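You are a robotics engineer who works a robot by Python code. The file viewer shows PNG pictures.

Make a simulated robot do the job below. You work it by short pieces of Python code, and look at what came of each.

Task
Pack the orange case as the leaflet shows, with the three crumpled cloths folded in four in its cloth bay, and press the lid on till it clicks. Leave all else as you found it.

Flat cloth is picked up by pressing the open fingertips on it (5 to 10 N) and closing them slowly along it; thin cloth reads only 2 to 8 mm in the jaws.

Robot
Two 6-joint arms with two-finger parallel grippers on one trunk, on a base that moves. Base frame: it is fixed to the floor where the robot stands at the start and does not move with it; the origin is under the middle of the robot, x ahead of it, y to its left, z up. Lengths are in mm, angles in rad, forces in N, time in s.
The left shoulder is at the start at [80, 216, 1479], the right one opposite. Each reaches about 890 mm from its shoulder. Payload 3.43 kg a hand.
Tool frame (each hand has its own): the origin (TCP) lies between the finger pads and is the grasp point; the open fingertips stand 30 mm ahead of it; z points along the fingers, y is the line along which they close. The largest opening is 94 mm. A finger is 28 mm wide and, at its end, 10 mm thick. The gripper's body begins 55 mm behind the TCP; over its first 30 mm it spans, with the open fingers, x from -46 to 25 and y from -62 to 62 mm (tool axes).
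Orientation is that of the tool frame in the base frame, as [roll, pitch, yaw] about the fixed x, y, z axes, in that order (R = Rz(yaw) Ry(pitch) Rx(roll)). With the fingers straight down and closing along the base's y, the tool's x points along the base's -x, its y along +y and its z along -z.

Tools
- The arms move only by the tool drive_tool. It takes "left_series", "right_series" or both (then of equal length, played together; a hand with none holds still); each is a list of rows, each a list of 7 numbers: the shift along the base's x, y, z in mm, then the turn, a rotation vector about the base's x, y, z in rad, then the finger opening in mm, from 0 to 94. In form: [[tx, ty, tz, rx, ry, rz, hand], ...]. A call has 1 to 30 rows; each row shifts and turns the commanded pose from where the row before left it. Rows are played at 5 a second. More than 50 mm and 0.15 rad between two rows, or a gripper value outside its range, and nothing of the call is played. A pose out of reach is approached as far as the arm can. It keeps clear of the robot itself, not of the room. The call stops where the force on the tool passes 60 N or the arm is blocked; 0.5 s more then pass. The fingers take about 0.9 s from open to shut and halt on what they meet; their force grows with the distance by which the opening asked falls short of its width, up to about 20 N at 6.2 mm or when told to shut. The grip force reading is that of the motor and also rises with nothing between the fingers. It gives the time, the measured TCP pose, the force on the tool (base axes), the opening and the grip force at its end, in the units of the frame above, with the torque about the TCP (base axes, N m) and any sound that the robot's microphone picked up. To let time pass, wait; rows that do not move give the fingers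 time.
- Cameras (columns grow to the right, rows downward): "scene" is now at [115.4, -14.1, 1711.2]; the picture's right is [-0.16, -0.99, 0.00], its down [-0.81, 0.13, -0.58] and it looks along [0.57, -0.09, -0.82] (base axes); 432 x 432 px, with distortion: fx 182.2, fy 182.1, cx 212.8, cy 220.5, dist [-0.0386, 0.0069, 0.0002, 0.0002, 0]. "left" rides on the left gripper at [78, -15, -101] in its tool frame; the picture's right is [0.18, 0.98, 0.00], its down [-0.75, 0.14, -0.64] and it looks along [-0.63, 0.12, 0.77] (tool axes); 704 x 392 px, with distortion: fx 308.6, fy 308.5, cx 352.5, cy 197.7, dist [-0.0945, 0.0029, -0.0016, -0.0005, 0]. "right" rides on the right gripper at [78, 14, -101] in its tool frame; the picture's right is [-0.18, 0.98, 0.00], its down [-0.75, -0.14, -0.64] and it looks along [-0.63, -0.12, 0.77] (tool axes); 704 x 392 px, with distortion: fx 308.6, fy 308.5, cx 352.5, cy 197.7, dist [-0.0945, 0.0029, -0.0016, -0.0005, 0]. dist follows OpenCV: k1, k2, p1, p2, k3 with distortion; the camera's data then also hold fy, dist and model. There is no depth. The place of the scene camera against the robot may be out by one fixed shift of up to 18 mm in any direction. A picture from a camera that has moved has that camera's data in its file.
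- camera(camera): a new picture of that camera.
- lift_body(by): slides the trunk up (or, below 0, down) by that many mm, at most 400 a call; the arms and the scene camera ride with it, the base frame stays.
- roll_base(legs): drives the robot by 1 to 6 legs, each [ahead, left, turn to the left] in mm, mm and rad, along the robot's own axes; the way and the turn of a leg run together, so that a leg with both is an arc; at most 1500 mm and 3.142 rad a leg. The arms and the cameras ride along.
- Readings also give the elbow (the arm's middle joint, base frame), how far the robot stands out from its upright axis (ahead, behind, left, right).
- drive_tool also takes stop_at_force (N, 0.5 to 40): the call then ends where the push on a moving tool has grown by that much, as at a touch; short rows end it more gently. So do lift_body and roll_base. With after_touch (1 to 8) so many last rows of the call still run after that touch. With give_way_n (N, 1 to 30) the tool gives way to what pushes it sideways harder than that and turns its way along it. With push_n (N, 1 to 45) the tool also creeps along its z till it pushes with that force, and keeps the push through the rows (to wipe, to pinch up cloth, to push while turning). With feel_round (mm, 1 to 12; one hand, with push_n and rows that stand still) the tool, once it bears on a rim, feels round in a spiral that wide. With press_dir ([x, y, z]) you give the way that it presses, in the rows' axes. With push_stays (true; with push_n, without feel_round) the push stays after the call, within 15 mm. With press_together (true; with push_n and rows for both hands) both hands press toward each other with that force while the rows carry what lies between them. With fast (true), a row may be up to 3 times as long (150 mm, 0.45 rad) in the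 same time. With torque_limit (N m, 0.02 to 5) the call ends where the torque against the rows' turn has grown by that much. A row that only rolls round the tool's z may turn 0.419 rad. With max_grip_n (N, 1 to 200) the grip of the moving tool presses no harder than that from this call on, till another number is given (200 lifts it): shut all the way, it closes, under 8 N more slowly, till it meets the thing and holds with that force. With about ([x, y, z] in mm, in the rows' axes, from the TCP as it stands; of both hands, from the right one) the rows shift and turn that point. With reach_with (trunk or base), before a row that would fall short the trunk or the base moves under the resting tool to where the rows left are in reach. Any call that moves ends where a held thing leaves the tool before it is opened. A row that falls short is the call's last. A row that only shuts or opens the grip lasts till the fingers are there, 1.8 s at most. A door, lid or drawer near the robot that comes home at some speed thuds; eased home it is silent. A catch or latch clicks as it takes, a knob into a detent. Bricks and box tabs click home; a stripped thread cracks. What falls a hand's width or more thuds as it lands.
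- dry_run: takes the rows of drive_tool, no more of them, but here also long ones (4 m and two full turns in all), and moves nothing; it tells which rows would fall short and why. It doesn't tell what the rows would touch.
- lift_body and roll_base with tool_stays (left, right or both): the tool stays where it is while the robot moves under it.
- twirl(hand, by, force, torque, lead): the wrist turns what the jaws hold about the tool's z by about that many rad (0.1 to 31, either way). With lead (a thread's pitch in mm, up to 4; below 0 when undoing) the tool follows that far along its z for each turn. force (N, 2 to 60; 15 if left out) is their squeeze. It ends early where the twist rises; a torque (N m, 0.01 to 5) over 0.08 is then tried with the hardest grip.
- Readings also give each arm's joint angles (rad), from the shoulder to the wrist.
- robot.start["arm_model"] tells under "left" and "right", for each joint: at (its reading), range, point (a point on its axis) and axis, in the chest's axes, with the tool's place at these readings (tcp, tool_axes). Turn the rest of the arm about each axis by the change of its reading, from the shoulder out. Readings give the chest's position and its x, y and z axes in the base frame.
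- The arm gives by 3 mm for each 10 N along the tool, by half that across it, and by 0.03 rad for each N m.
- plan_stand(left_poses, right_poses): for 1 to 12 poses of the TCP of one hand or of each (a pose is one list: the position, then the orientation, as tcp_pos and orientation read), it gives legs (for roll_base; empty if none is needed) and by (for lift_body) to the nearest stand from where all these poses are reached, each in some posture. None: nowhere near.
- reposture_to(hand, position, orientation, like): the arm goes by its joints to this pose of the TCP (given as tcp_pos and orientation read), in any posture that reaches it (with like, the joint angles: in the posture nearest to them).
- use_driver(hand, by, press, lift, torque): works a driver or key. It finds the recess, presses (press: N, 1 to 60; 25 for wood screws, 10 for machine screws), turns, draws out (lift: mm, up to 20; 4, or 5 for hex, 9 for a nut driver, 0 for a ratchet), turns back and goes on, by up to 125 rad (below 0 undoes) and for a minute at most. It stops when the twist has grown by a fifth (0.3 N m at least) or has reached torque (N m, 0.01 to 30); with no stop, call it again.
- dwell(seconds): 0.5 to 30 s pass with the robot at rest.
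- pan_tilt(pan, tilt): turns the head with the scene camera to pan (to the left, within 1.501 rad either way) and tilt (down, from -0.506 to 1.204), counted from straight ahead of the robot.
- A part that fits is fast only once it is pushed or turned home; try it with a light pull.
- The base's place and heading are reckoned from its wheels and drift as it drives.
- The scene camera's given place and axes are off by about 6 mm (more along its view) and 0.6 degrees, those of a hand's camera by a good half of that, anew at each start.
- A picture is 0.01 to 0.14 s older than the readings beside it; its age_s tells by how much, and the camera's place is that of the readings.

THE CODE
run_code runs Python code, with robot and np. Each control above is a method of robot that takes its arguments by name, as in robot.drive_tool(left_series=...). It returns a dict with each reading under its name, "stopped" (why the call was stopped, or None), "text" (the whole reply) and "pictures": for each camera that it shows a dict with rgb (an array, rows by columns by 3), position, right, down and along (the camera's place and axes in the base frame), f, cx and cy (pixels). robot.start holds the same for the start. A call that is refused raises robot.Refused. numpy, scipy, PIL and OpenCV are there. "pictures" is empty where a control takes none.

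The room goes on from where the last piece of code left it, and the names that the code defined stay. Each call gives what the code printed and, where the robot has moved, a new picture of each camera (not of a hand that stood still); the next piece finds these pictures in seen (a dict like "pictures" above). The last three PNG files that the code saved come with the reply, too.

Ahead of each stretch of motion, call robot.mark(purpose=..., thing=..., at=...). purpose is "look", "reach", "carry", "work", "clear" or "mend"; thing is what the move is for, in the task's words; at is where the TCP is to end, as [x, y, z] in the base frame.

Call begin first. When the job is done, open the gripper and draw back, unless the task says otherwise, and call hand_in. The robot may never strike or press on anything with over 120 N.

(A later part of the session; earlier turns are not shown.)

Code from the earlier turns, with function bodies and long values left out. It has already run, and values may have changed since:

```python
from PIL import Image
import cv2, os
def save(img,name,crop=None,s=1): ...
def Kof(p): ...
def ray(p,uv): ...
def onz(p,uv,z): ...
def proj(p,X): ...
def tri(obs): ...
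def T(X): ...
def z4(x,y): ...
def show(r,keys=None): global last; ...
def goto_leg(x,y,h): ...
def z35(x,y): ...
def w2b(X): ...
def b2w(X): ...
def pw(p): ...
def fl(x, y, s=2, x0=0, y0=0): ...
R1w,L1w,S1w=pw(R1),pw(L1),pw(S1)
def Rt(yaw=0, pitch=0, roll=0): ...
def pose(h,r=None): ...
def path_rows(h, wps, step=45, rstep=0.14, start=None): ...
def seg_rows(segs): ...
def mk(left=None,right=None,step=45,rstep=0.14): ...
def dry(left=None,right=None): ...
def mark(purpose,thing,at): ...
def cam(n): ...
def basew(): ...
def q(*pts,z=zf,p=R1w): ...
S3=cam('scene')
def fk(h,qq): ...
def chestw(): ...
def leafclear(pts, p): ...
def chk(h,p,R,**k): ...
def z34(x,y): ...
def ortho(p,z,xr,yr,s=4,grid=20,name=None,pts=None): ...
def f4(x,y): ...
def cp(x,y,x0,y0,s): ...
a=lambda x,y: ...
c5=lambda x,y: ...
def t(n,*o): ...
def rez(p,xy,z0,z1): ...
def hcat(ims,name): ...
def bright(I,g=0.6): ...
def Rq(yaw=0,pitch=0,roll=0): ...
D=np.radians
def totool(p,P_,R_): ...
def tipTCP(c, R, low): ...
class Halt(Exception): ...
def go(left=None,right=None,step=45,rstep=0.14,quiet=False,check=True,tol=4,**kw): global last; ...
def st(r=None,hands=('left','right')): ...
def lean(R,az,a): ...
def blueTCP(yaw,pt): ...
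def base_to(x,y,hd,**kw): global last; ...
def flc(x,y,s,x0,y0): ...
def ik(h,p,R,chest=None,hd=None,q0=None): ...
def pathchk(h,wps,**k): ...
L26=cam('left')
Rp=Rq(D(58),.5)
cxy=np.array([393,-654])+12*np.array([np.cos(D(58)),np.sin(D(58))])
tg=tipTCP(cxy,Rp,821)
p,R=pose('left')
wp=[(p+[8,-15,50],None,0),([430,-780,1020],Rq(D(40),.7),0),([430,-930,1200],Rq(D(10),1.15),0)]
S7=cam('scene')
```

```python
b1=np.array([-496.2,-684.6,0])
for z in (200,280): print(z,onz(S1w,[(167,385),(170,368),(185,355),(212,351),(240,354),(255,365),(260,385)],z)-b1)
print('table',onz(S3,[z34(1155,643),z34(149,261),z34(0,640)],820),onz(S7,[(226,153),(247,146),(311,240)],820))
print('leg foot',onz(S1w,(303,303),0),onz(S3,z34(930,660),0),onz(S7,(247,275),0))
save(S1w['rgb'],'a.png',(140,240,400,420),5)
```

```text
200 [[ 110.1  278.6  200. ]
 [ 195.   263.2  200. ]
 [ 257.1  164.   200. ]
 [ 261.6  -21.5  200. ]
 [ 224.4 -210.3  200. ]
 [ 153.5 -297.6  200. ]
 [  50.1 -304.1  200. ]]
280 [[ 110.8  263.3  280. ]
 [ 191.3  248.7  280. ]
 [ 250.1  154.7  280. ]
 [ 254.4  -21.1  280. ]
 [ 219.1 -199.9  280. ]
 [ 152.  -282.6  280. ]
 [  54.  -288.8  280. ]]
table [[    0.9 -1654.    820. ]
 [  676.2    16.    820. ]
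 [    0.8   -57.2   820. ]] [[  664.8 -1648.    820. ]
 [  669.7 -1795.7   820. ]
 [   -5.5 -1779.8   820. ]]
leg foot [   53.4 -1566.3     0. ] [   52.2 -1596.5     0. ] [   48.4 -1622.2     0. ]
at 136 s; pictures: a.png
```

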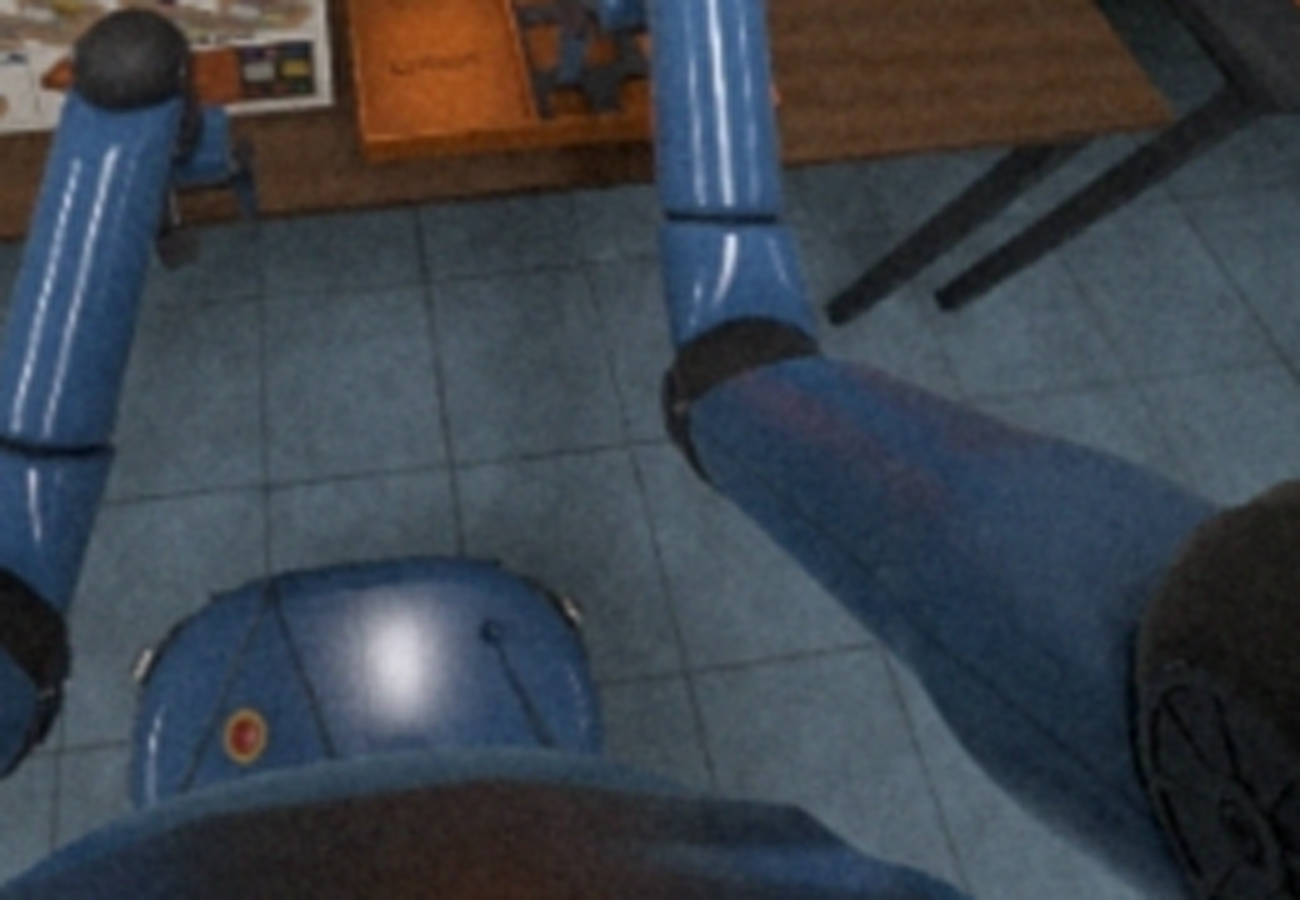

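```python
print(onz(S7,(101,187),880),onz(S7,(101,187),920))
mark('carry','the purple cloth',[230,-1300,1240])
r=robot.lift_body(by=40); last=r
r=base_to(-270,-1385,0)
wp=[([220,-1290,1240],Rq(D(-15),1.15),0)]
pathchk('left',wp)
```

```text
[ 642.1 -930.3  880. ] [ 601.8 -946.8  920. ]
  left [ 207.8 -884.1 1238. ] ypr [32.9 65.9  0.1] F [-1.   1.9  1.1] w 2.2 gf 20.0
  right [  188.4 -1535.9  1055.6] ypr [ 0.5 25.5 -0.2] F [-0.2 -0.1  1.2] w 60.4 gf 0.2
base [ -267.1 -1377.1     0. ] (array([ -265.9, -1374.7,  1438.5]), np.float64(0.0029176553204444677))
left [  220. -1290.  1240.] maxerr 28.6 leaf 256 elbowz 1075 [-0.36, 0.01, 0.0, 2.55, -0.09, -1.41, 0.05]
at 140 s; pictures: scene, right, left
```

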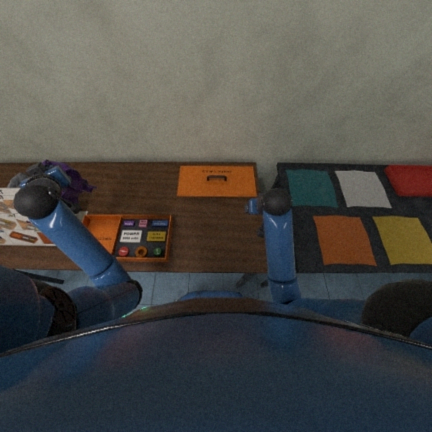

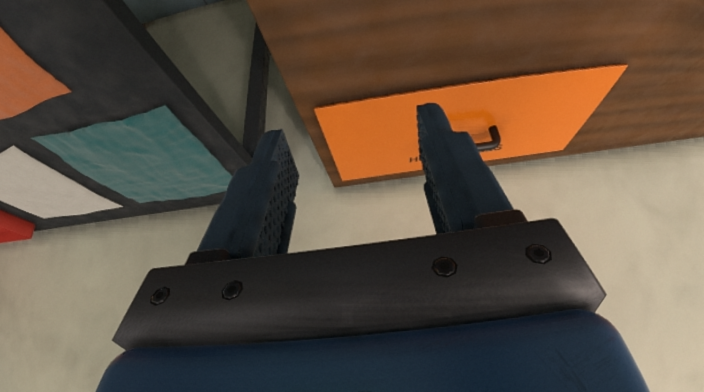

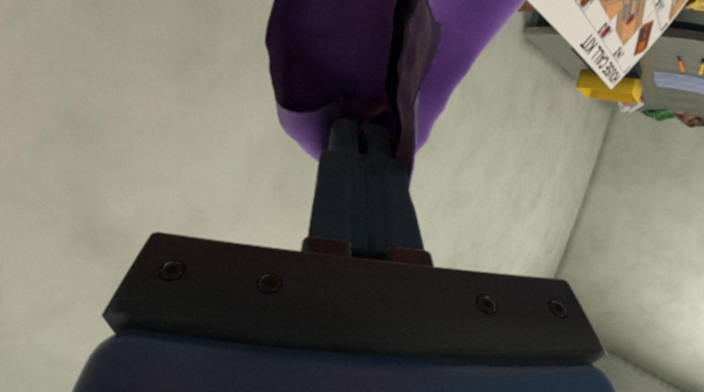

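```python
wl=[([250,-1300,1220],Rq(D(-20),.95),0)]; wr=[([175,-1560,1060],Rq(D(65),1.0),70)]
pathchk('left',wl); pathchk('right',wr)
mark('reach','the purple cloth, second corner',[250,-1340,980])
r=go(left=wl,right=wr,step=35)
R20=cam('right'); S8=cam('scene')
def big(p,crop,s,flip=True,g=.7):
    im=p['rgb'][::-1,::-1] if flip else p['rgb']; x0,y0,x1,y1=crop
    return bright(Image.fromarray(cv2.resize(np.ascontiguousarray(im[y0:y1,x0:x1]),None,fx=s,fy=s,interpolation=cv2.INTER_CUBIC)),g)
big(R20,(150,130,550,392),3.5).save('a.png'); big(S8,(130,110,290,270),6,False).save('b.png')
```

```text
left [  250. -1300.  1220.] maxerr 7.6 leaf 255 elbowz 1078 [-0.3, 0.16, 0.0, 2.43, 0.05, -1.65, -0.03]
right [  175. -1560.  1060.] maxerr 0.0 leaf 825 elbowz 1074 [0.42, -0.08, 0.0, 2.07, 1.03, -1.78, -1.2]
Traceback (most recent call last):
  File "code61", line 5, in <module>
    r=go(left=wl,right=wr,step=35)
  File "code32", line 13, in go
    if not tx.startswith('every row is in reach'): raise Halt('DRY: '+tx)
                                                   ^^^^^^^^^^^^^^^^^^^^^^
Halt: DRY: left hand would fall short: row 6, 8 (row 6: joint 3 at its end (1 is at the shoulder); short by 35.0 mm and 0.07 rad; another posture of the arm reaches the last pose; with reach_with the robot looks for a place from which the rows are in reach)
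at 140 s; pictures: scene
```

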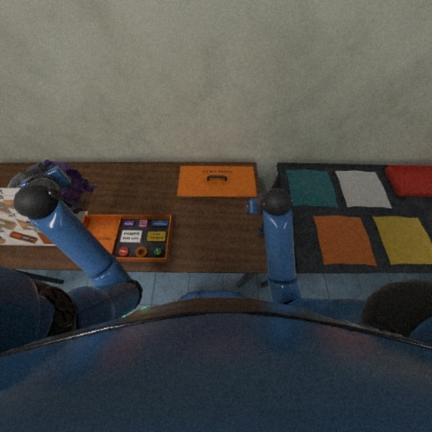

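```python
wl=[([275,-1090,1225],Rq(D(10),1.0),0),([260,-1300,1215],Rq(D(-20),.95),0)]; wr=[([180,-1550,1058],Rq(D(32),.72),70),([175,-1560,1060],Rq(D(65),1.0),70)]
r=go(left=wl,right=wr,step=35)
R20=cam('right'); S8=cam('scene')
def big(p,crop,s,flip=True,g=.7):
    im=p['rgb'][::-1,::-1] if flip else p['rgb']; x0,y0,x1,y1=crop
    return bright(Image.fromarray(cv2.resize(np.ascontiguousarray(im[y0:y1,x0:x1]),None,fx=s,fy=s,interpolation=cv2.INTER_CUBIC)),g)
big(R20,(150,130,550,392),3.5).save('a.png'); big(S8,(130,110,290,270),6,False).save('b.png')
```

```text
left [  259.2 -1302.8  1216.6] ypr [-20.4  54.6   0.4] F [-1.5  0.7  1.3] w 2.2 gf 19.7
  right [  173.4 -1562.6  1060.1] ypr [65.  57.5  0.1] F [-2.4  2.3 -0.5] w 70.4 gf 0.1
at 148 s; pictures: scene, right, left, a.png, b.png
```

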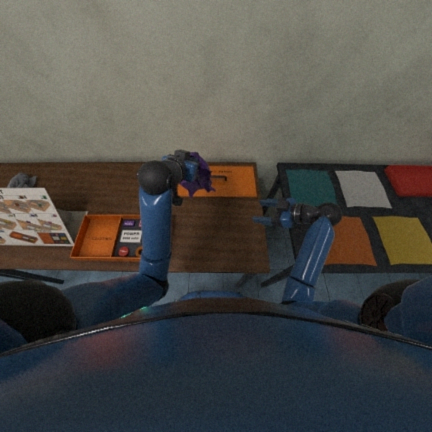

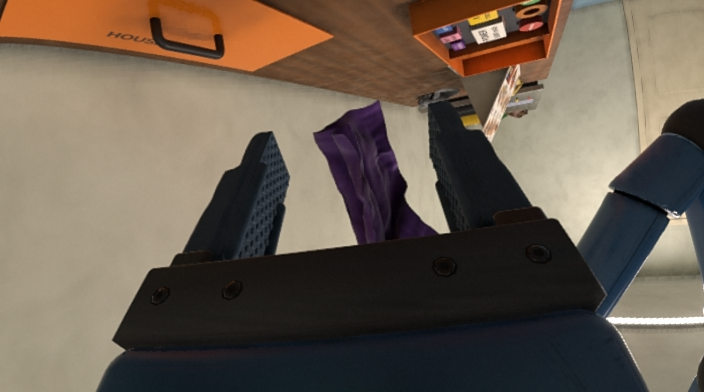

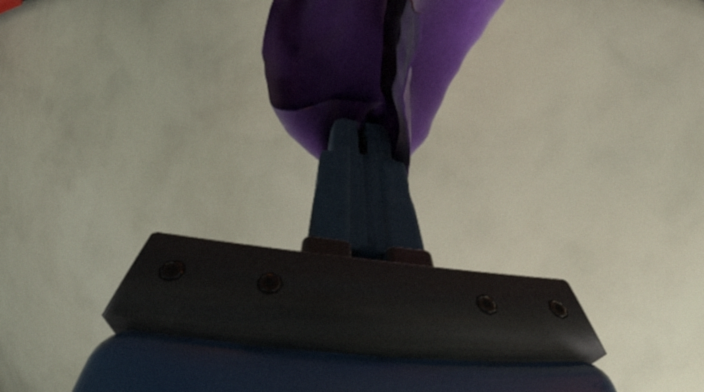

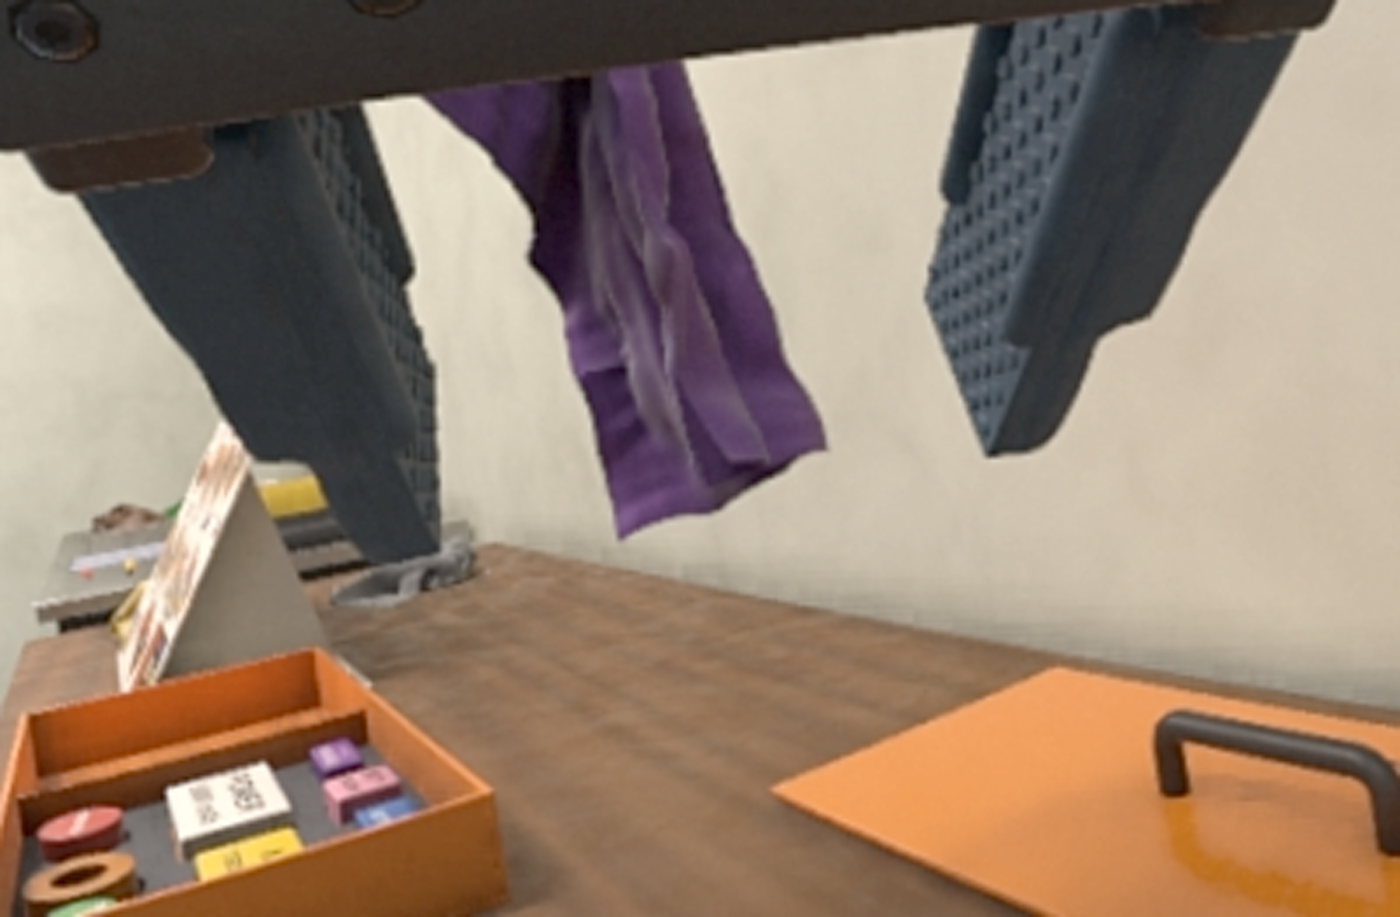

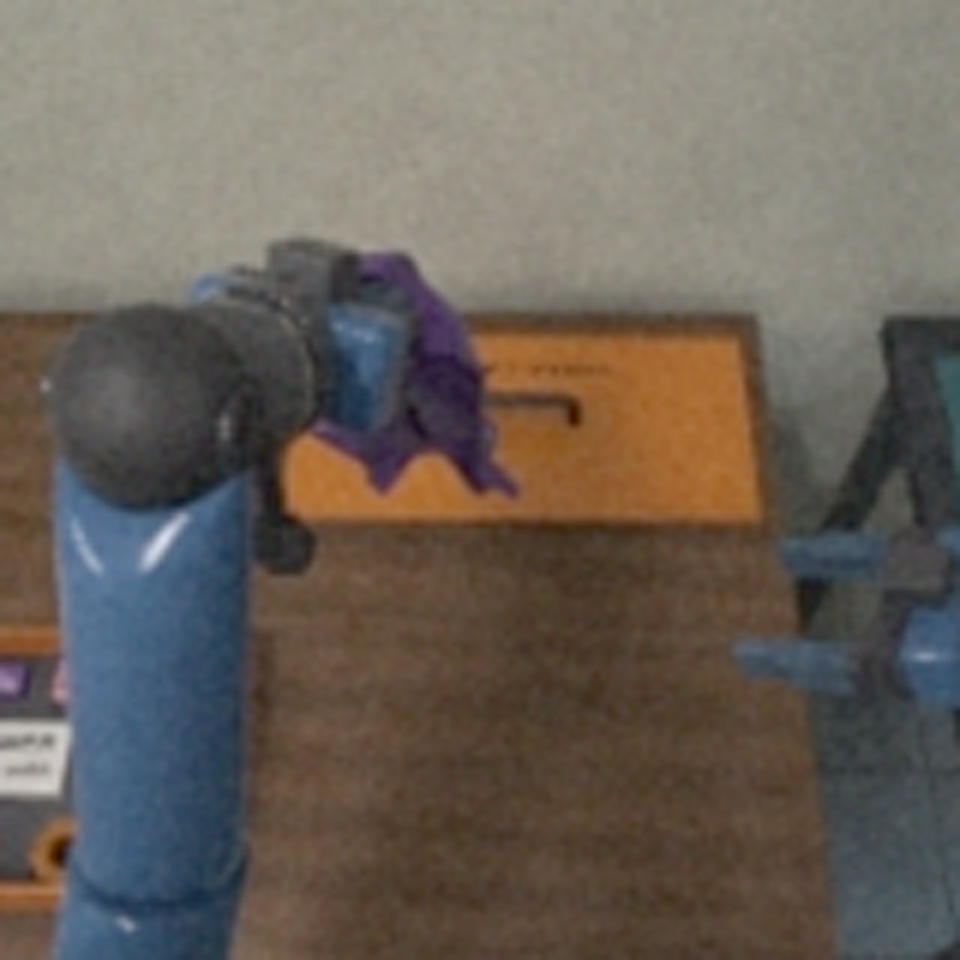

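```python
fr=lambda x,y:fl(x,y,3.5,150,130); sc=lambda x,y:cp(x,y,130,110,6)
print(R20['position'])
for n,a,b in [('lowest',(620,540),(517,495)),('lowest alt',(620,540),(383,490)),('right',(828,449),(517,495)),('notch',(530,257),(383,490)),('mid',(767,460),(517,495))]:
    t(n,(R20,fr(*a)),(S8,sc(*b)))
def ony(p,uv,y): d=ray(p,uv)[0]; return p['position']+d*(y-p['position'][1])/d[1]
for a in [(620,540),(828,449),(767,460),(530,257),(582,372),(430,95)]: print(a,ony(R20,fr(*a),-1310),ony(R20,fr(*a),-1350))
print('lid FL',onz(R20,fr(773,793),829),onz(S8,sc(283,518),829),'lid FR',onz(S8,sc(760,522),829),'case',onz(R20,fr(494,787),872))
big(R20,(290,130,440,310),6,True,.55).save('a.png')
```

```text
[  107.8 -1670.8  1048.9]
lowest [  268.3 -1381.3  1014.5] [28.3 28.3]
lowest alt [  302.7 -1286.    991.8] [16.8 16.8]
right [  309.3 -1391.3  1011.1] [4.4 4.4]
notch [  255.4 -1304.1  1091. ] [4.3 4.3]
mid [  296.9 -1387.5  1015.5] [3.9 3.9]
(620, 540) [  276.  -1310.    987.6] [  257.3 -1350.    994.4]
(828, 449) [  373.9 -1310.   1002.8] [  344.4 -1350.   1007.9]
(767, 460) [  343.7 -1310.   1003.9] [  317.6 -1350.   1008.9]
(530, 257) [  257.  -1310.   1092.7] [  240.5 -1350.   1087.9]
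(582, 372) [  270.8 -1310.   1049.2] [  252.8 -1350.   1049.2]
(430, 95) [  227.6 -1310.   1153.6] [  214.3 -1350.   1142. ]
lid FL [  389.6 -1197.7   829. ] [  409.5 -1177.6   829. ] lid FR [  406.8 -1614.6   829. ] case [  255.9 -1181.9   872. ]
at 148 s; pictures: a.png
```

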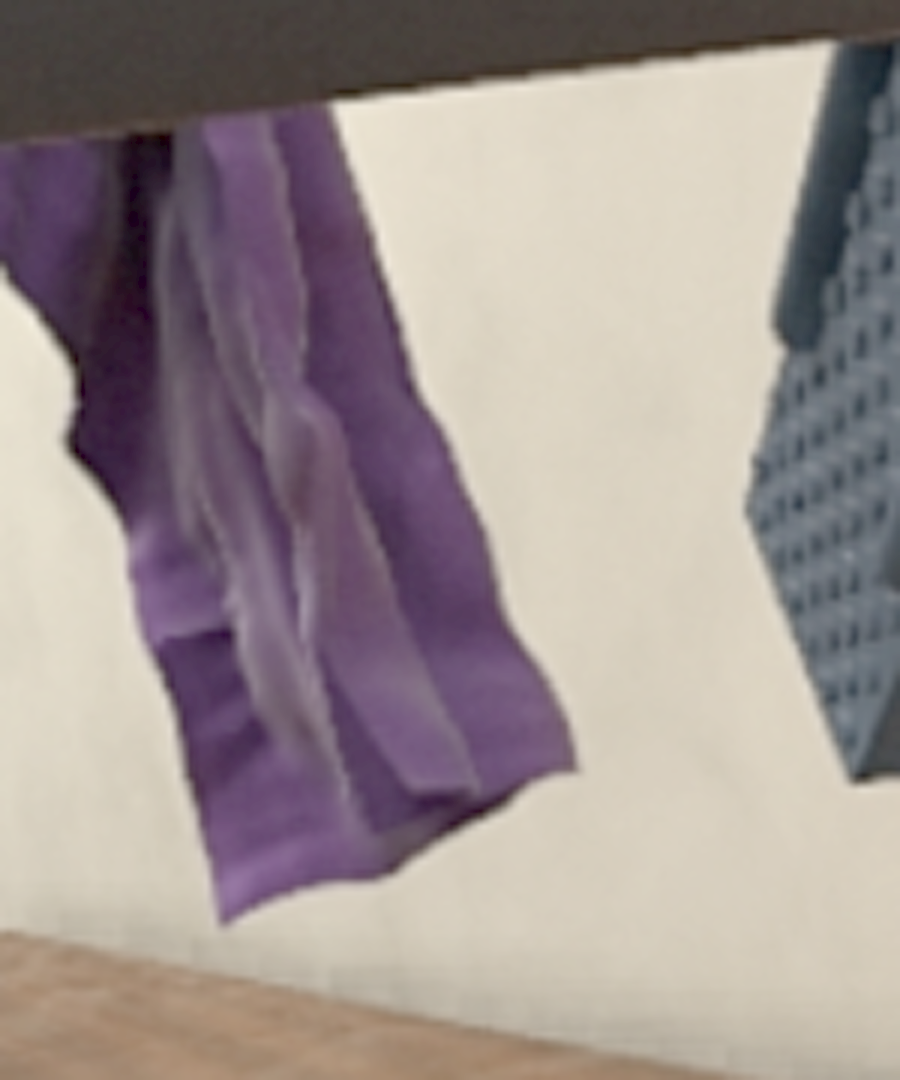

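```python
wl=[([150,-1340,1130],Rq(D(-55),.85),0),([105,-1350,1050],Rq(D(-72),.8),0),([215,-1335,935],Rq(D(-75),.7),0),([330,-1320,865],Rq(D(-75),.55),0)]
pathchk('left',wl)
wr=[([150,-1590,1030],Rq(D(45),.7),70),([110,-1590,1010],Rq(D(30),.5),70),([110,-1590,1010],None,70),([110,-1590,1010],None,70)]
pathchk('right',wr)
mark('work','the purple cloth',[330,-1320,865])
r=go(left=wl,right=wr,step=30)
R21=cam('right'); S9=cam('scene')
big(R21,(0,100,500,392),3).save('a.png'); big(S9,(140,150,290,290),7,False).save('b.png')
```

```text
left [  150. -1340.  1130.] maxerr 0.0 leaf 563 elbowz 1074 [-0.21, -0.11, 0.0, 2.43, 0.54, -1.63, -0.52]
left [  105. -1350.  1050.] maxerr 0.0 leaf 543 elbowz 1075 [-0.19, -0.23, 0.0, 2.28, 0.68, -1.59, -0.88]
left [  215. -1335.   935.] maxerr 0.0 leaf 497 elbowz 1074 [-0.13, 0.04, 0.0, 1.69, 0.65, -1.45, -1.17]
left [  330. -1320.   865.] maxerr 0.0 leaf 492 elbowz 1084 [-0.11, 0.43, 0.0, 0.99, 0.54, -1.25, -1.33]
right [  150. -1590.  1030.] maxerr 0.0 leaf 857 elbowz 1074 [0.36, -0.21, 0.0, 2.25, 0.63, -1.68, -0.95]
right [  110. -1590.  1010.] maxerr 0.0 leaf 878 elbowz 1079 [0.22, -0.34, 0.0, 2.36, 0.33, -1.63, -0.65]
right [  110. -1590.  1010.] maxerr 0.0 leaf 880 elbowz 1084 [0.22, -0.34, 0.0, 2.36, 0.33, -1.63, -0.65]
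right [  110. -1590.  1010.] maxerr 0.0 leaf 880 elbowz 1084 [0.22, -0.34, 0.0, 2.36, 0.33, -1.63, -0.65]
  left [  328.9 -1320.7   865. ] ypr [-74.9  31.5  -0.4] F [-1.6 -0.6  1.4] w 2.2 gf 20.7
  right [  109.6 -1589.5  1010. ] ypr [29.8 28.7 -0. ] F [-0.8 -0.3  0.4] w 70.4 gf 0.1
at 153 s; pictures: scene, right, left, a.png, b.png
```

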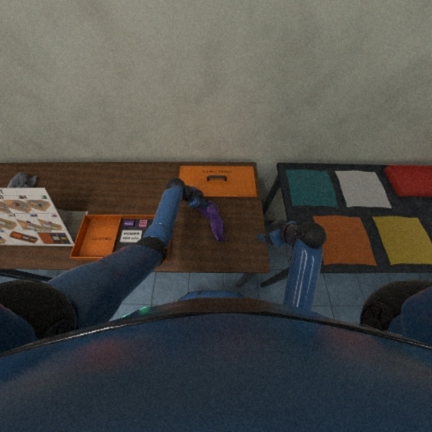

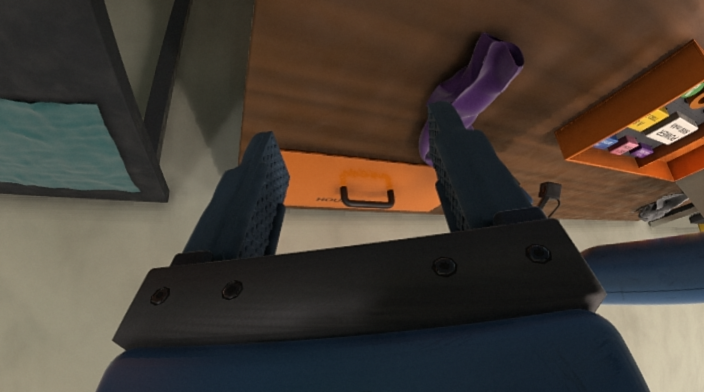

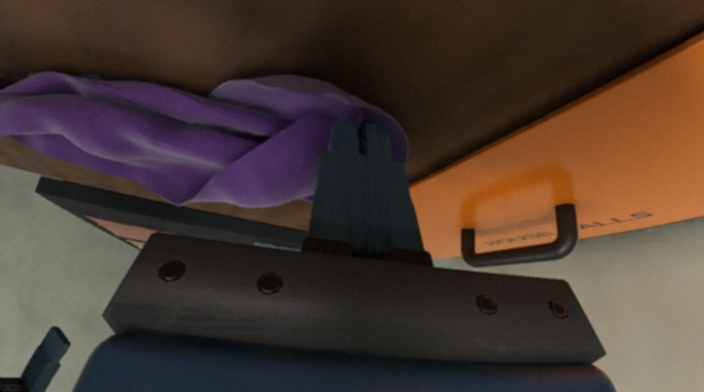

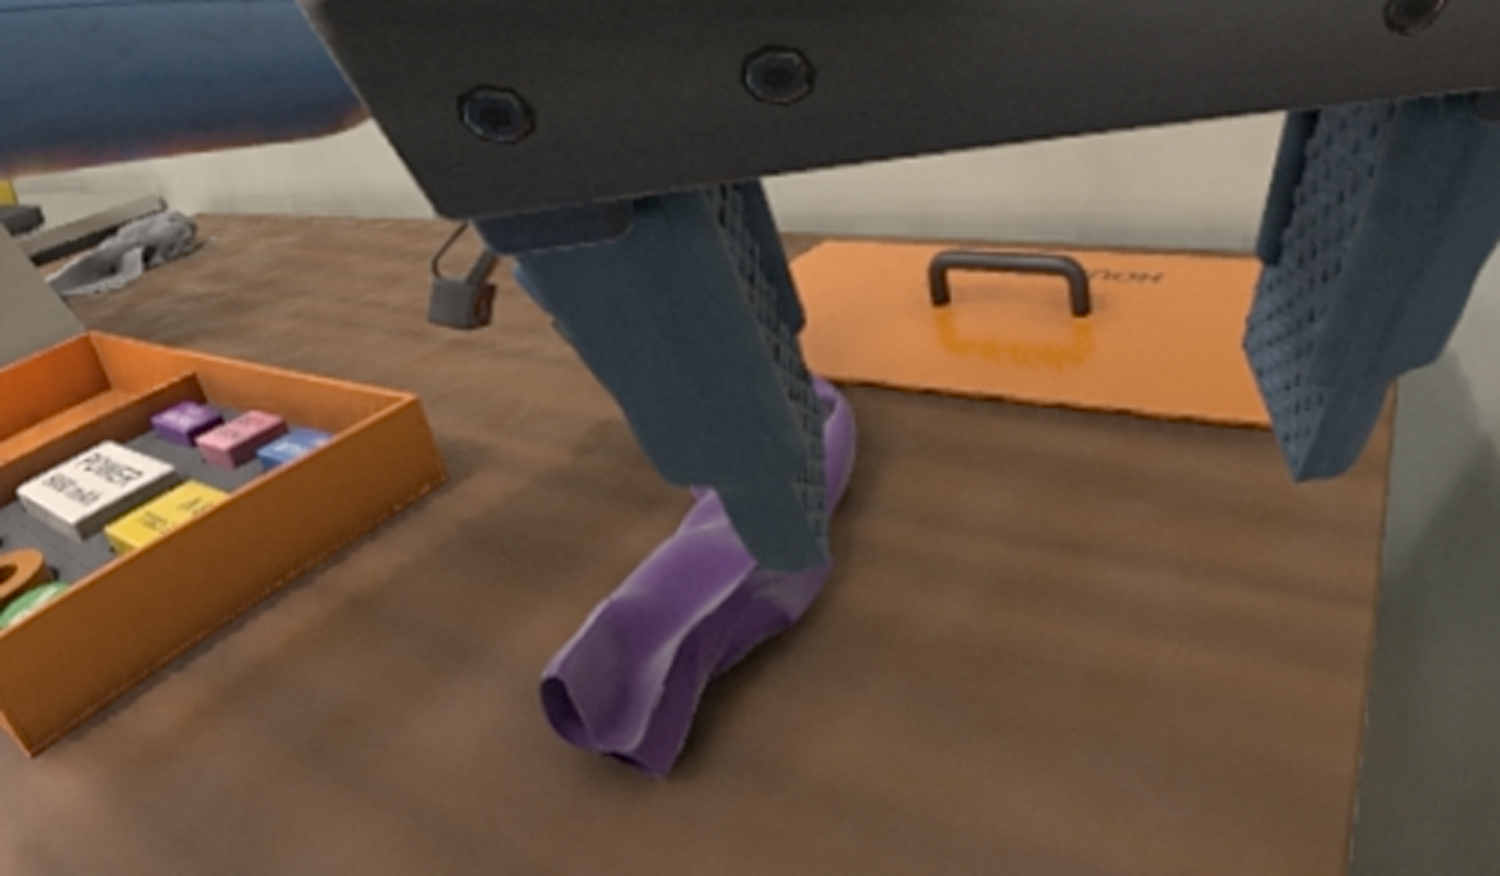

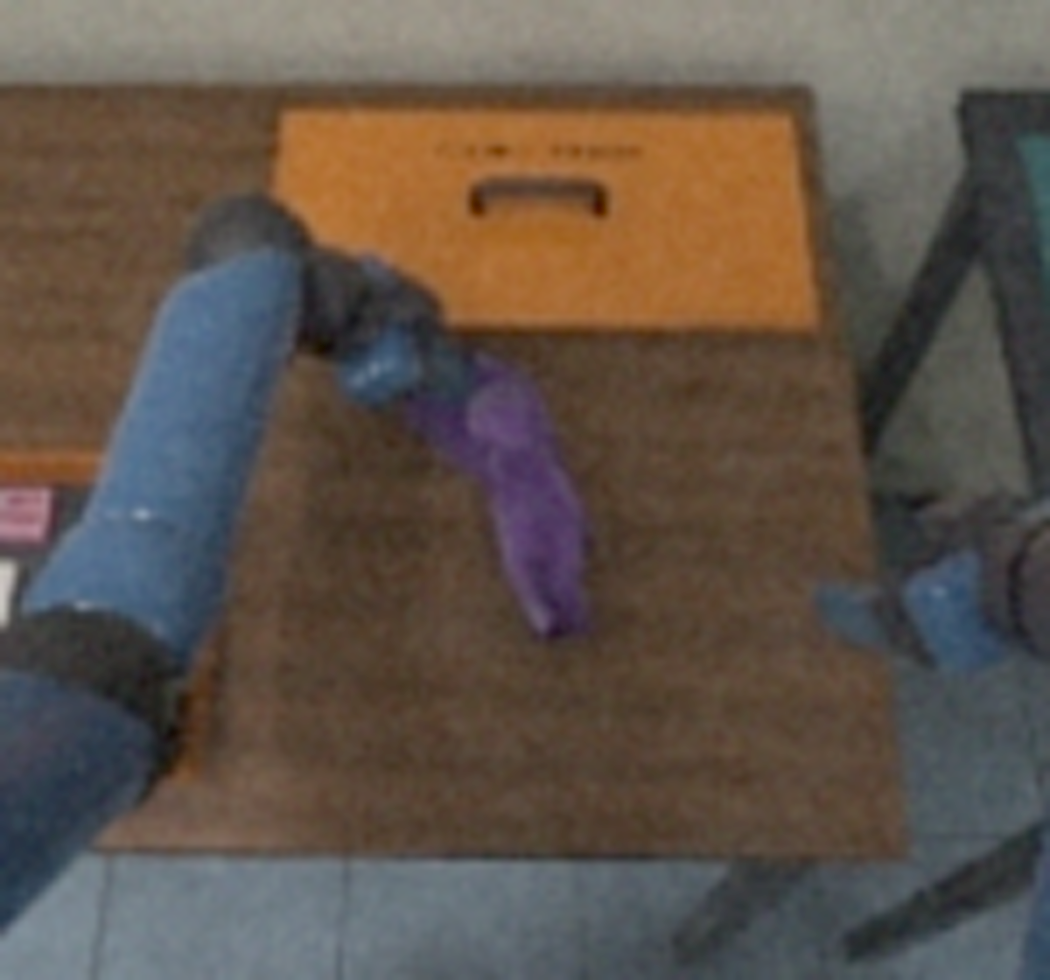

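```python
f3=lambda x,y:fl(x,y,3,0,100)
print(onz(R21,[f3(665,778),f3(625,755),f3(545,690)],822))
mark('reach','the purple cloth, corner',[150,-1425,851])
r=go(right=[([135,-1425,905],Rq(D(0),.15),50)])
R22=cam('right')
big(R22,(200,180,500,392),4.5).save('a.png')
bright(ortho(R22,823,(110,260),(-1480,-1330),s=6,grid=10)).save('b.png')
```

```text
[[  141.3 -1427.6   822. ]
 [  144.  -1407.8   822. ]
 [  156.6 -1356.3   822. ]]
  right [  134.9 -1424.5   904.8] ypr [-0.   8.7  0.1] F [-1.5  0.5  0. ] w 50.4 gf 0.0
at 155 s; pictures: scene, right, a.png, b.png
```

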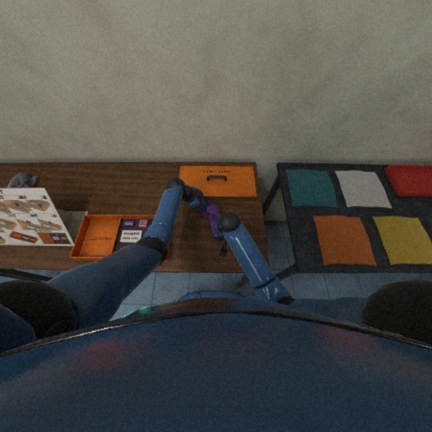

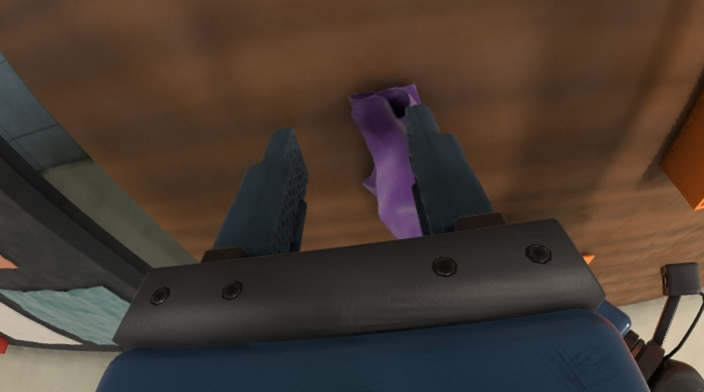

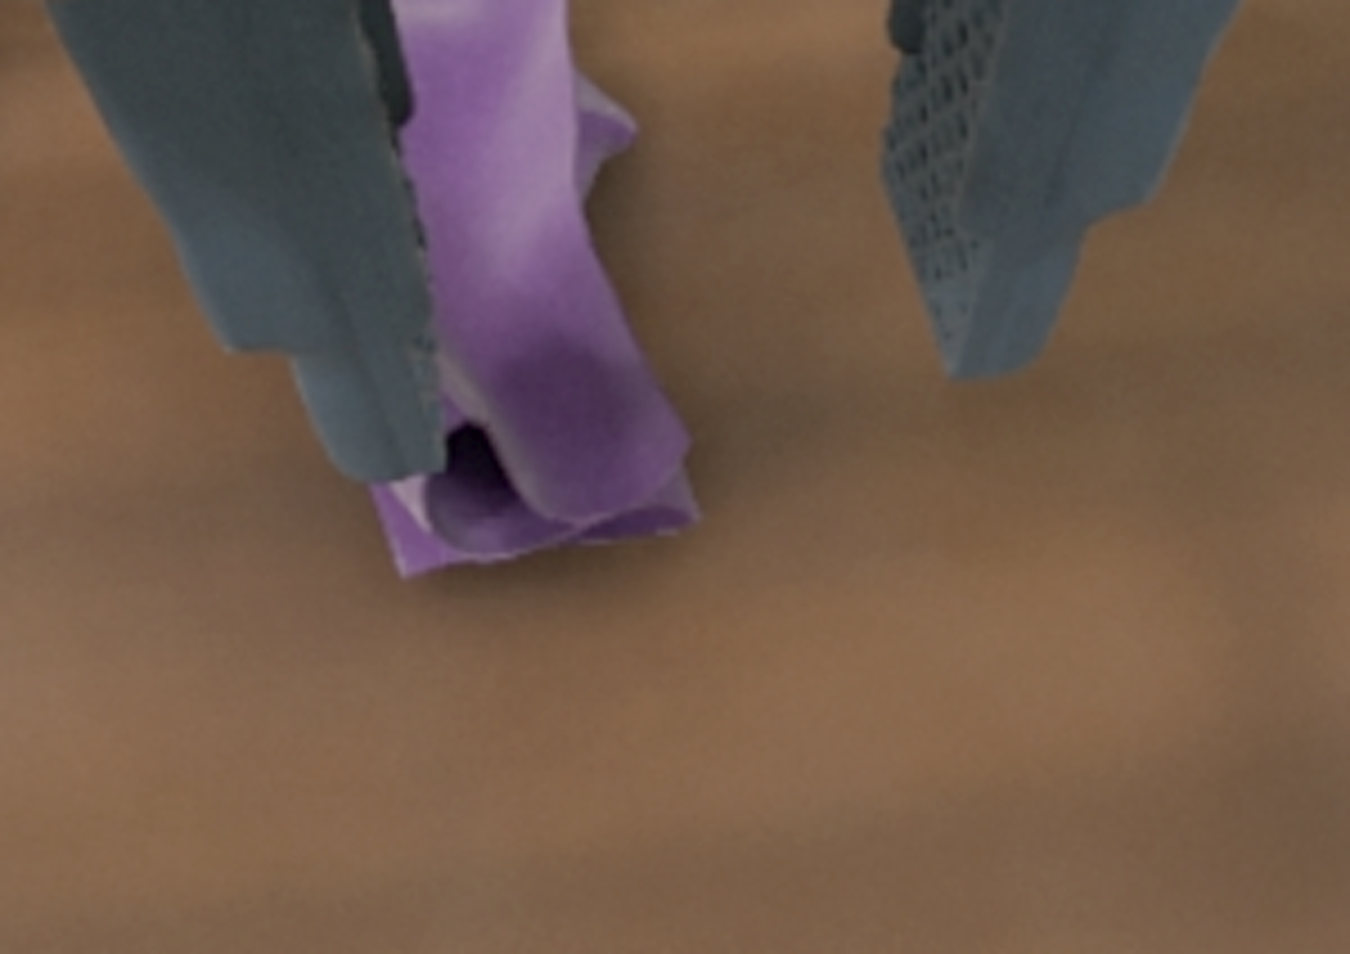

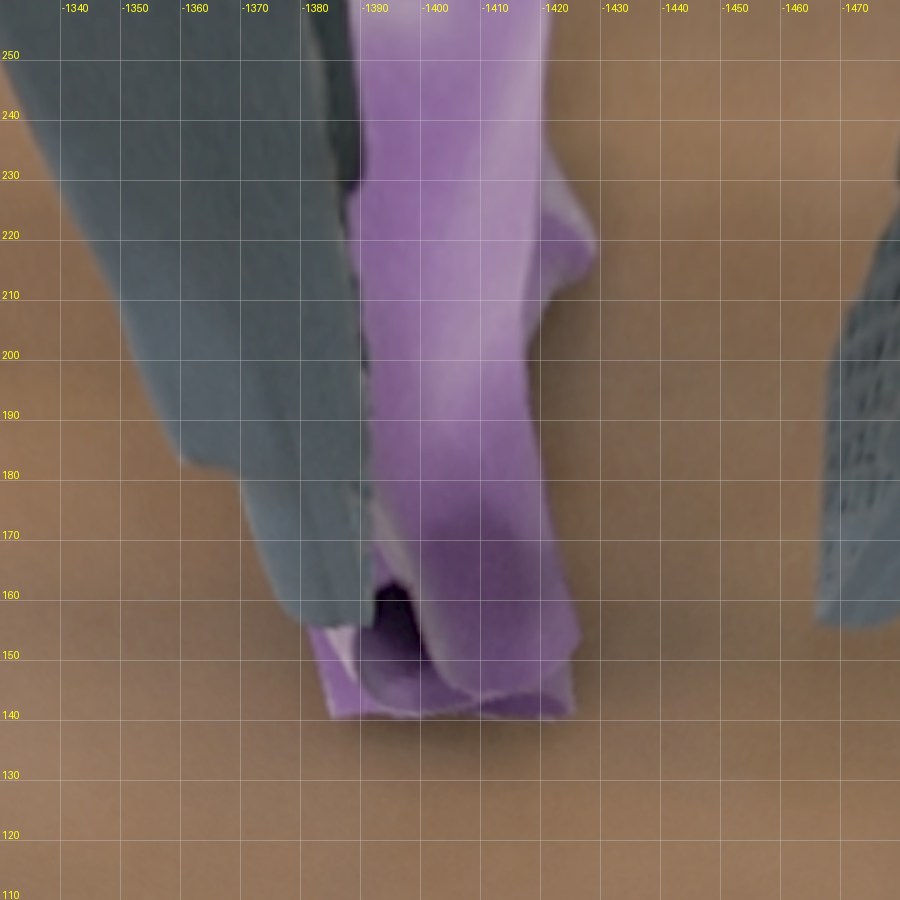

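```python
f45=lambda x,y:fl(x,y,4.5,200,180)
big(R21,(165,260,265,370),9,True,.6).save('a.png')
big(R22,(265,240,365,320),10,True,.6).save('b.png')
for z in (825,835,845,855):
    print(z,[np.round((np.array([703,391])-proj(R21,onz(R22,f45(*a),z))[0]-[165,260])*9).tolist() for a in [(690,440),(700,520),(405,577),(470,425),(560,520)]])
```

```text
825 [[561.0, 789.0], [476.0, 875.0], [206.0, 782.0], [408.0, 664.0], [372.0, 803.0]]
835 [[489.0, 765.0], [405.0, 849.0], [148.0, 759.0], [346.0, 645.0], [307.0, 779.0]]
845 [[413.0, 741.0], [330.0, 820.0], [86.0, 734.0], [279.0, 626.0], [238.0, 753.0]]
855 [[332.0, 714.0], [251.0, 789.0], [21.0, 707.0], [208.0, 604.0], [165.0, 726.0]]
at 155 s; pictures: a.png, b.png
```

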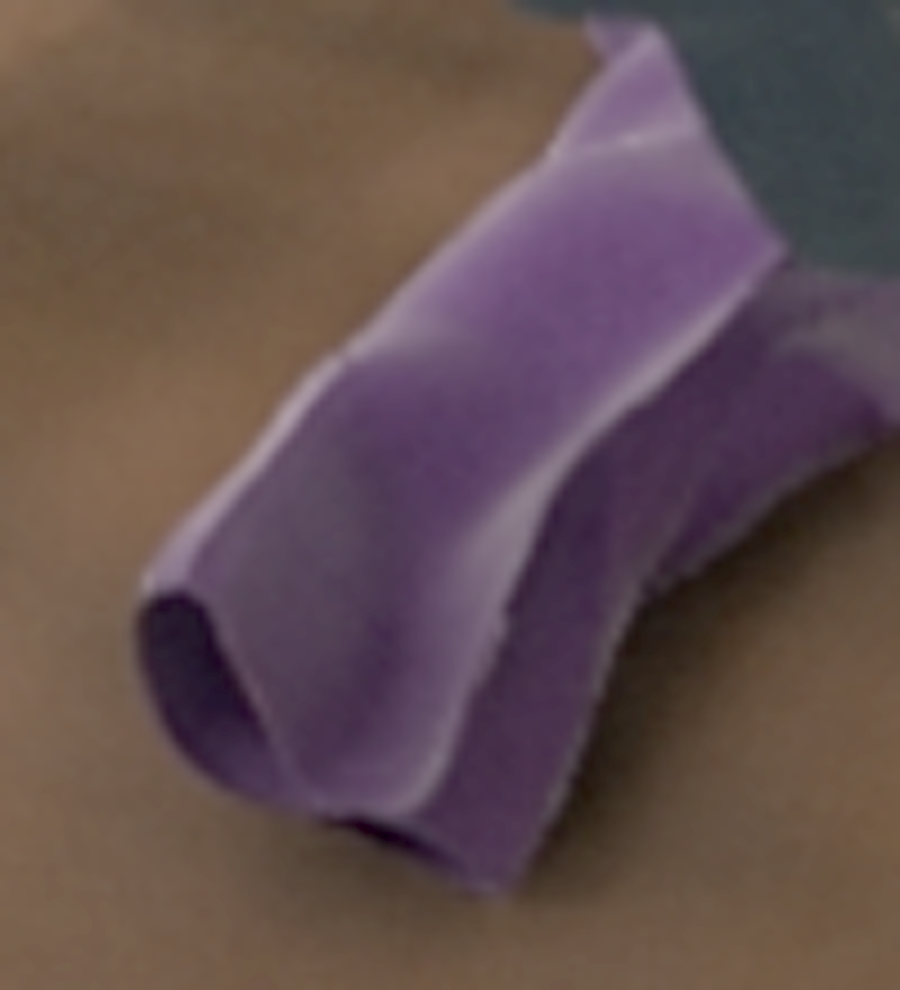

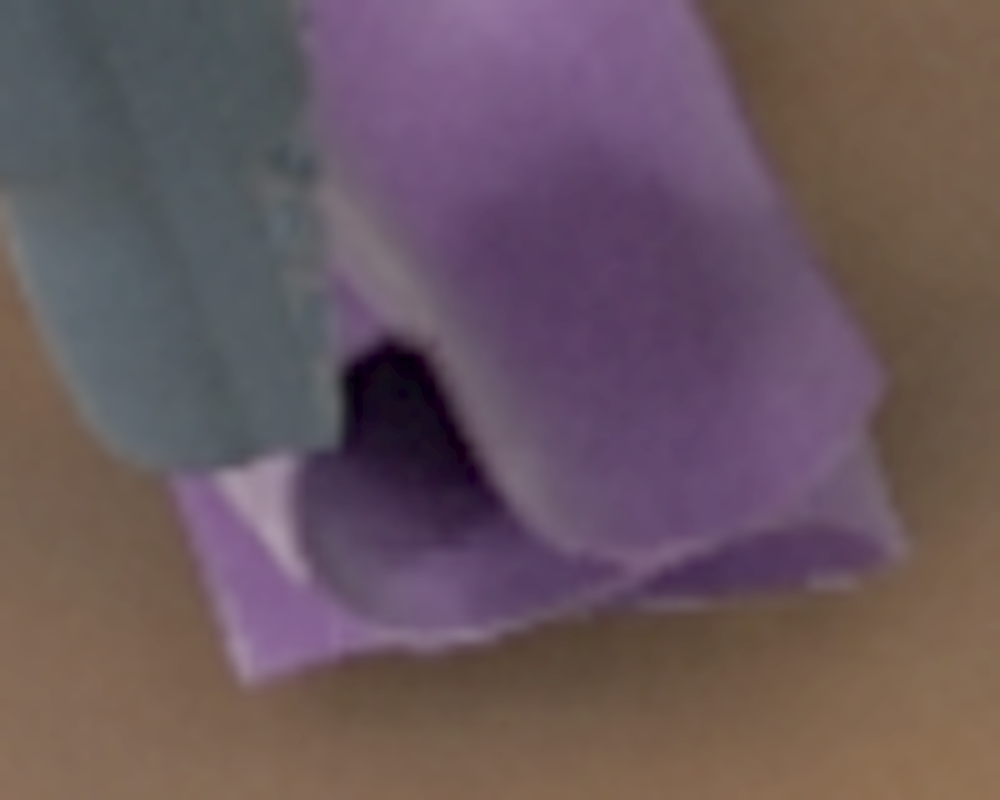

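```python
Rp=Rq(D(-45),0)
r=go(right=[([152,-1427,885],Rp,44),([152,-1427,862],Rp,44,3)])
R23=cam('right')
r=go(right=[(None,None,30),(None,None,15),(None,None,0)],max_grip_n=200)
R24=cam('right')
r=go(right=[([150,-1440,905],None,0,3)])
R25=cam('right')
hcat([big(x,(250,190,450,350),2.5) for x in (R23,R24,R25)],'a.png')
```

```text
right [  153.2 -1427.3   861.8] ypr [-45.   -0.2   0.1] F [-3.9  1.3  2.5] w 45.4 gf 0.0
  right [  152.8 -1427.3   861.7] ypr [-45.   -0.2   0. ] F [-4.2  1.6  0.8] w 1.0 gf 20.0
  right [  149.4 -1440.2   905.4] ypr [-45.   -0.2   0.1] F [ 0.3  0.7 -1.4] w 1.0 gf 20.4
at 160 s; pictures: scene, right, a.png
```

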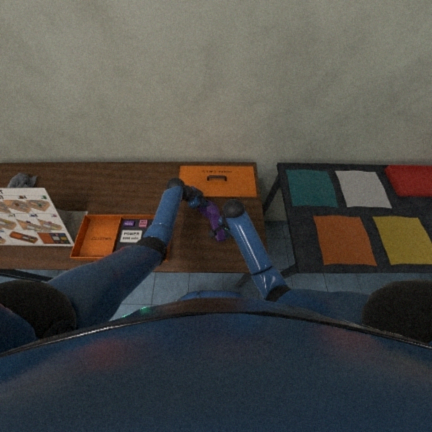

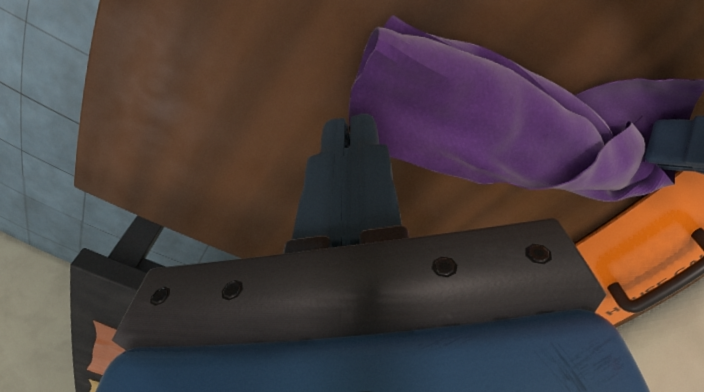

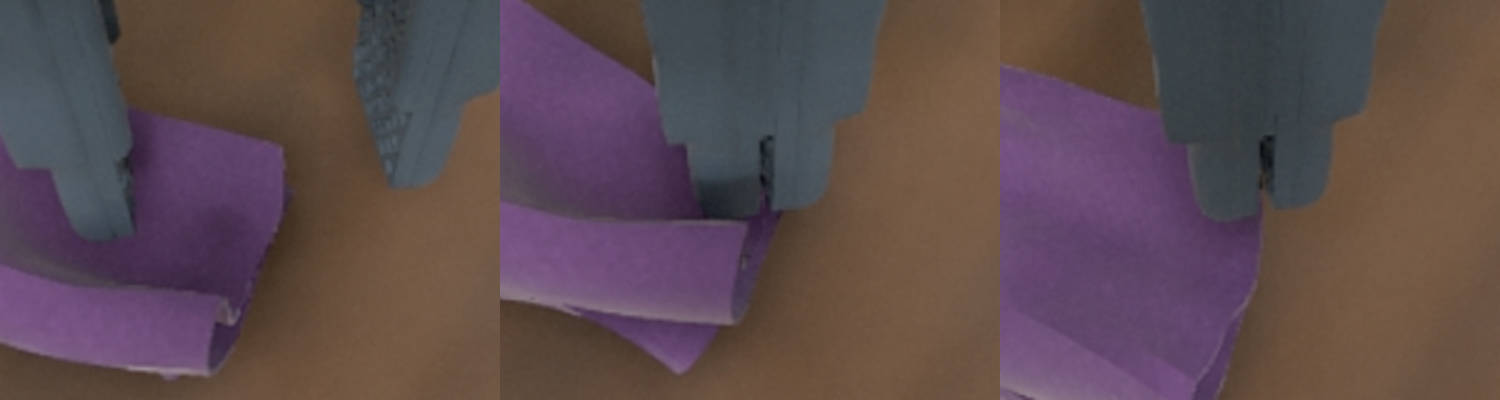

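```python
mark('work','the purple cloth',[150,-1545,890])
r=go(right=[([150,-1545,890],Rq(D(-10),0),0)],step=25)
p,_=pose('left')
mark('reach','the purple cloth, second corner',[155,-1385,851])
wl=[(None,None,30,2),(p+[0,15,45],None,40),([150,-1350,930],Rq(D(-10),.1),45)]
pathchk('left',wl)
r=go(left=wl)
L29=cam('left'); R26=cam('right')
bright(ortho(L29,824,(90,390),(-1600,-1250),s=3.3,grid=20)).save('a.png')
```

```text
right [  155.  -1541.8   890.7] ypr [-9.8  0.9  1.3] F [11.  14.8  1.8] w 1.9 gf 20.1
Traceback (most recent call last):
  File "code68", line 3, in <module>
    r=go(right=[([150,-1545,890],Rq(D(-10),0),0)],step=25)
  File "code32", line 25, in go
    if free and (r['stopped'] or miss): raise Halt('stopped or short: %s'%miss)
                                        ^^^^^^^^^^^^^^^^^^^^^^^^^^^^^^^^^^^^^^^
Halt: stopped or short: ['right']
at 161 s; pictures: scene, right, left
```

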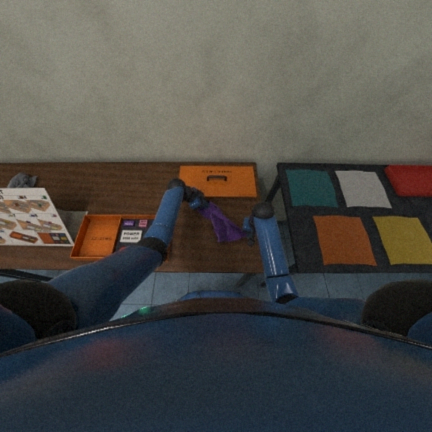

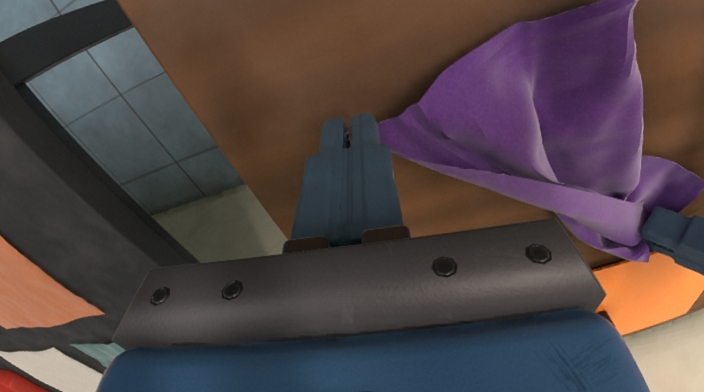

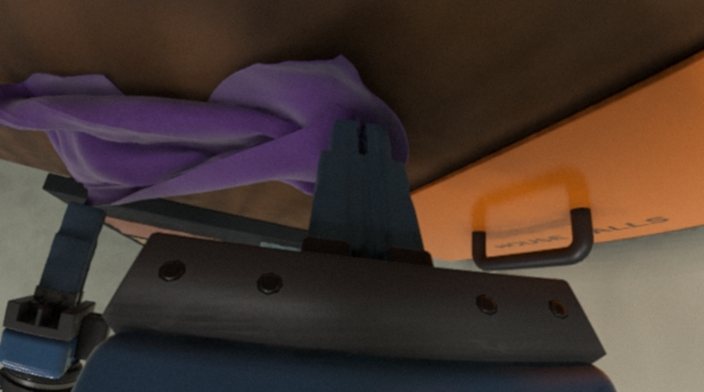

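```python
p,_=pose('left')
mark('reach','the purple cloth, second corner',[155,-1385,851])
r=go(left=[(None,None,30,2)],quiet=True)
wl=[(p+[0,15,50],None,40),([150,-1350,930],Rq(D(-5),.1),45)]
pathchk('left',wl)
r=go(left=wl,tol=8); st()
L29=cam('left'); R26=cam('right')
bright(ortho(L29,824,(90,390),(-1600,-1250),s=3.3,grid=20)).save('a.png')
```

```text
left [  324.1 -1311.4   913.6] maxerr 0.0 leaf 485 elbowz 1118 [-0.09, 0.39, 0.0, 1.2, 0.53, -1.43, -1.26]
left [  150. -1350.   930.] maxerr 0.0 leaf 497 elbowz 1078 [-0.53, 0.04, 0.0, 1.82, -0.04, -1.77, 0.43]
  left [  154.4 -1344.7   931.4] ypr [-5.   5.7  1.6] F [ 0.8  0.4 -0.4] w 45.3 gf 0.0
  left [  154.4 -1344.7   931.4] ypr [-5.   5.7  1.6] F [ 0.8  0.4 -0.4] w 45.3 gf 0.0
  right [  150.6 -1545.1   889.5] ypr [-10.1  -0.    0. ] F [0.8 2.  2.8] w 1.0 gf 19.8
at 165 s; pictures: scene, right, left, a.png
```

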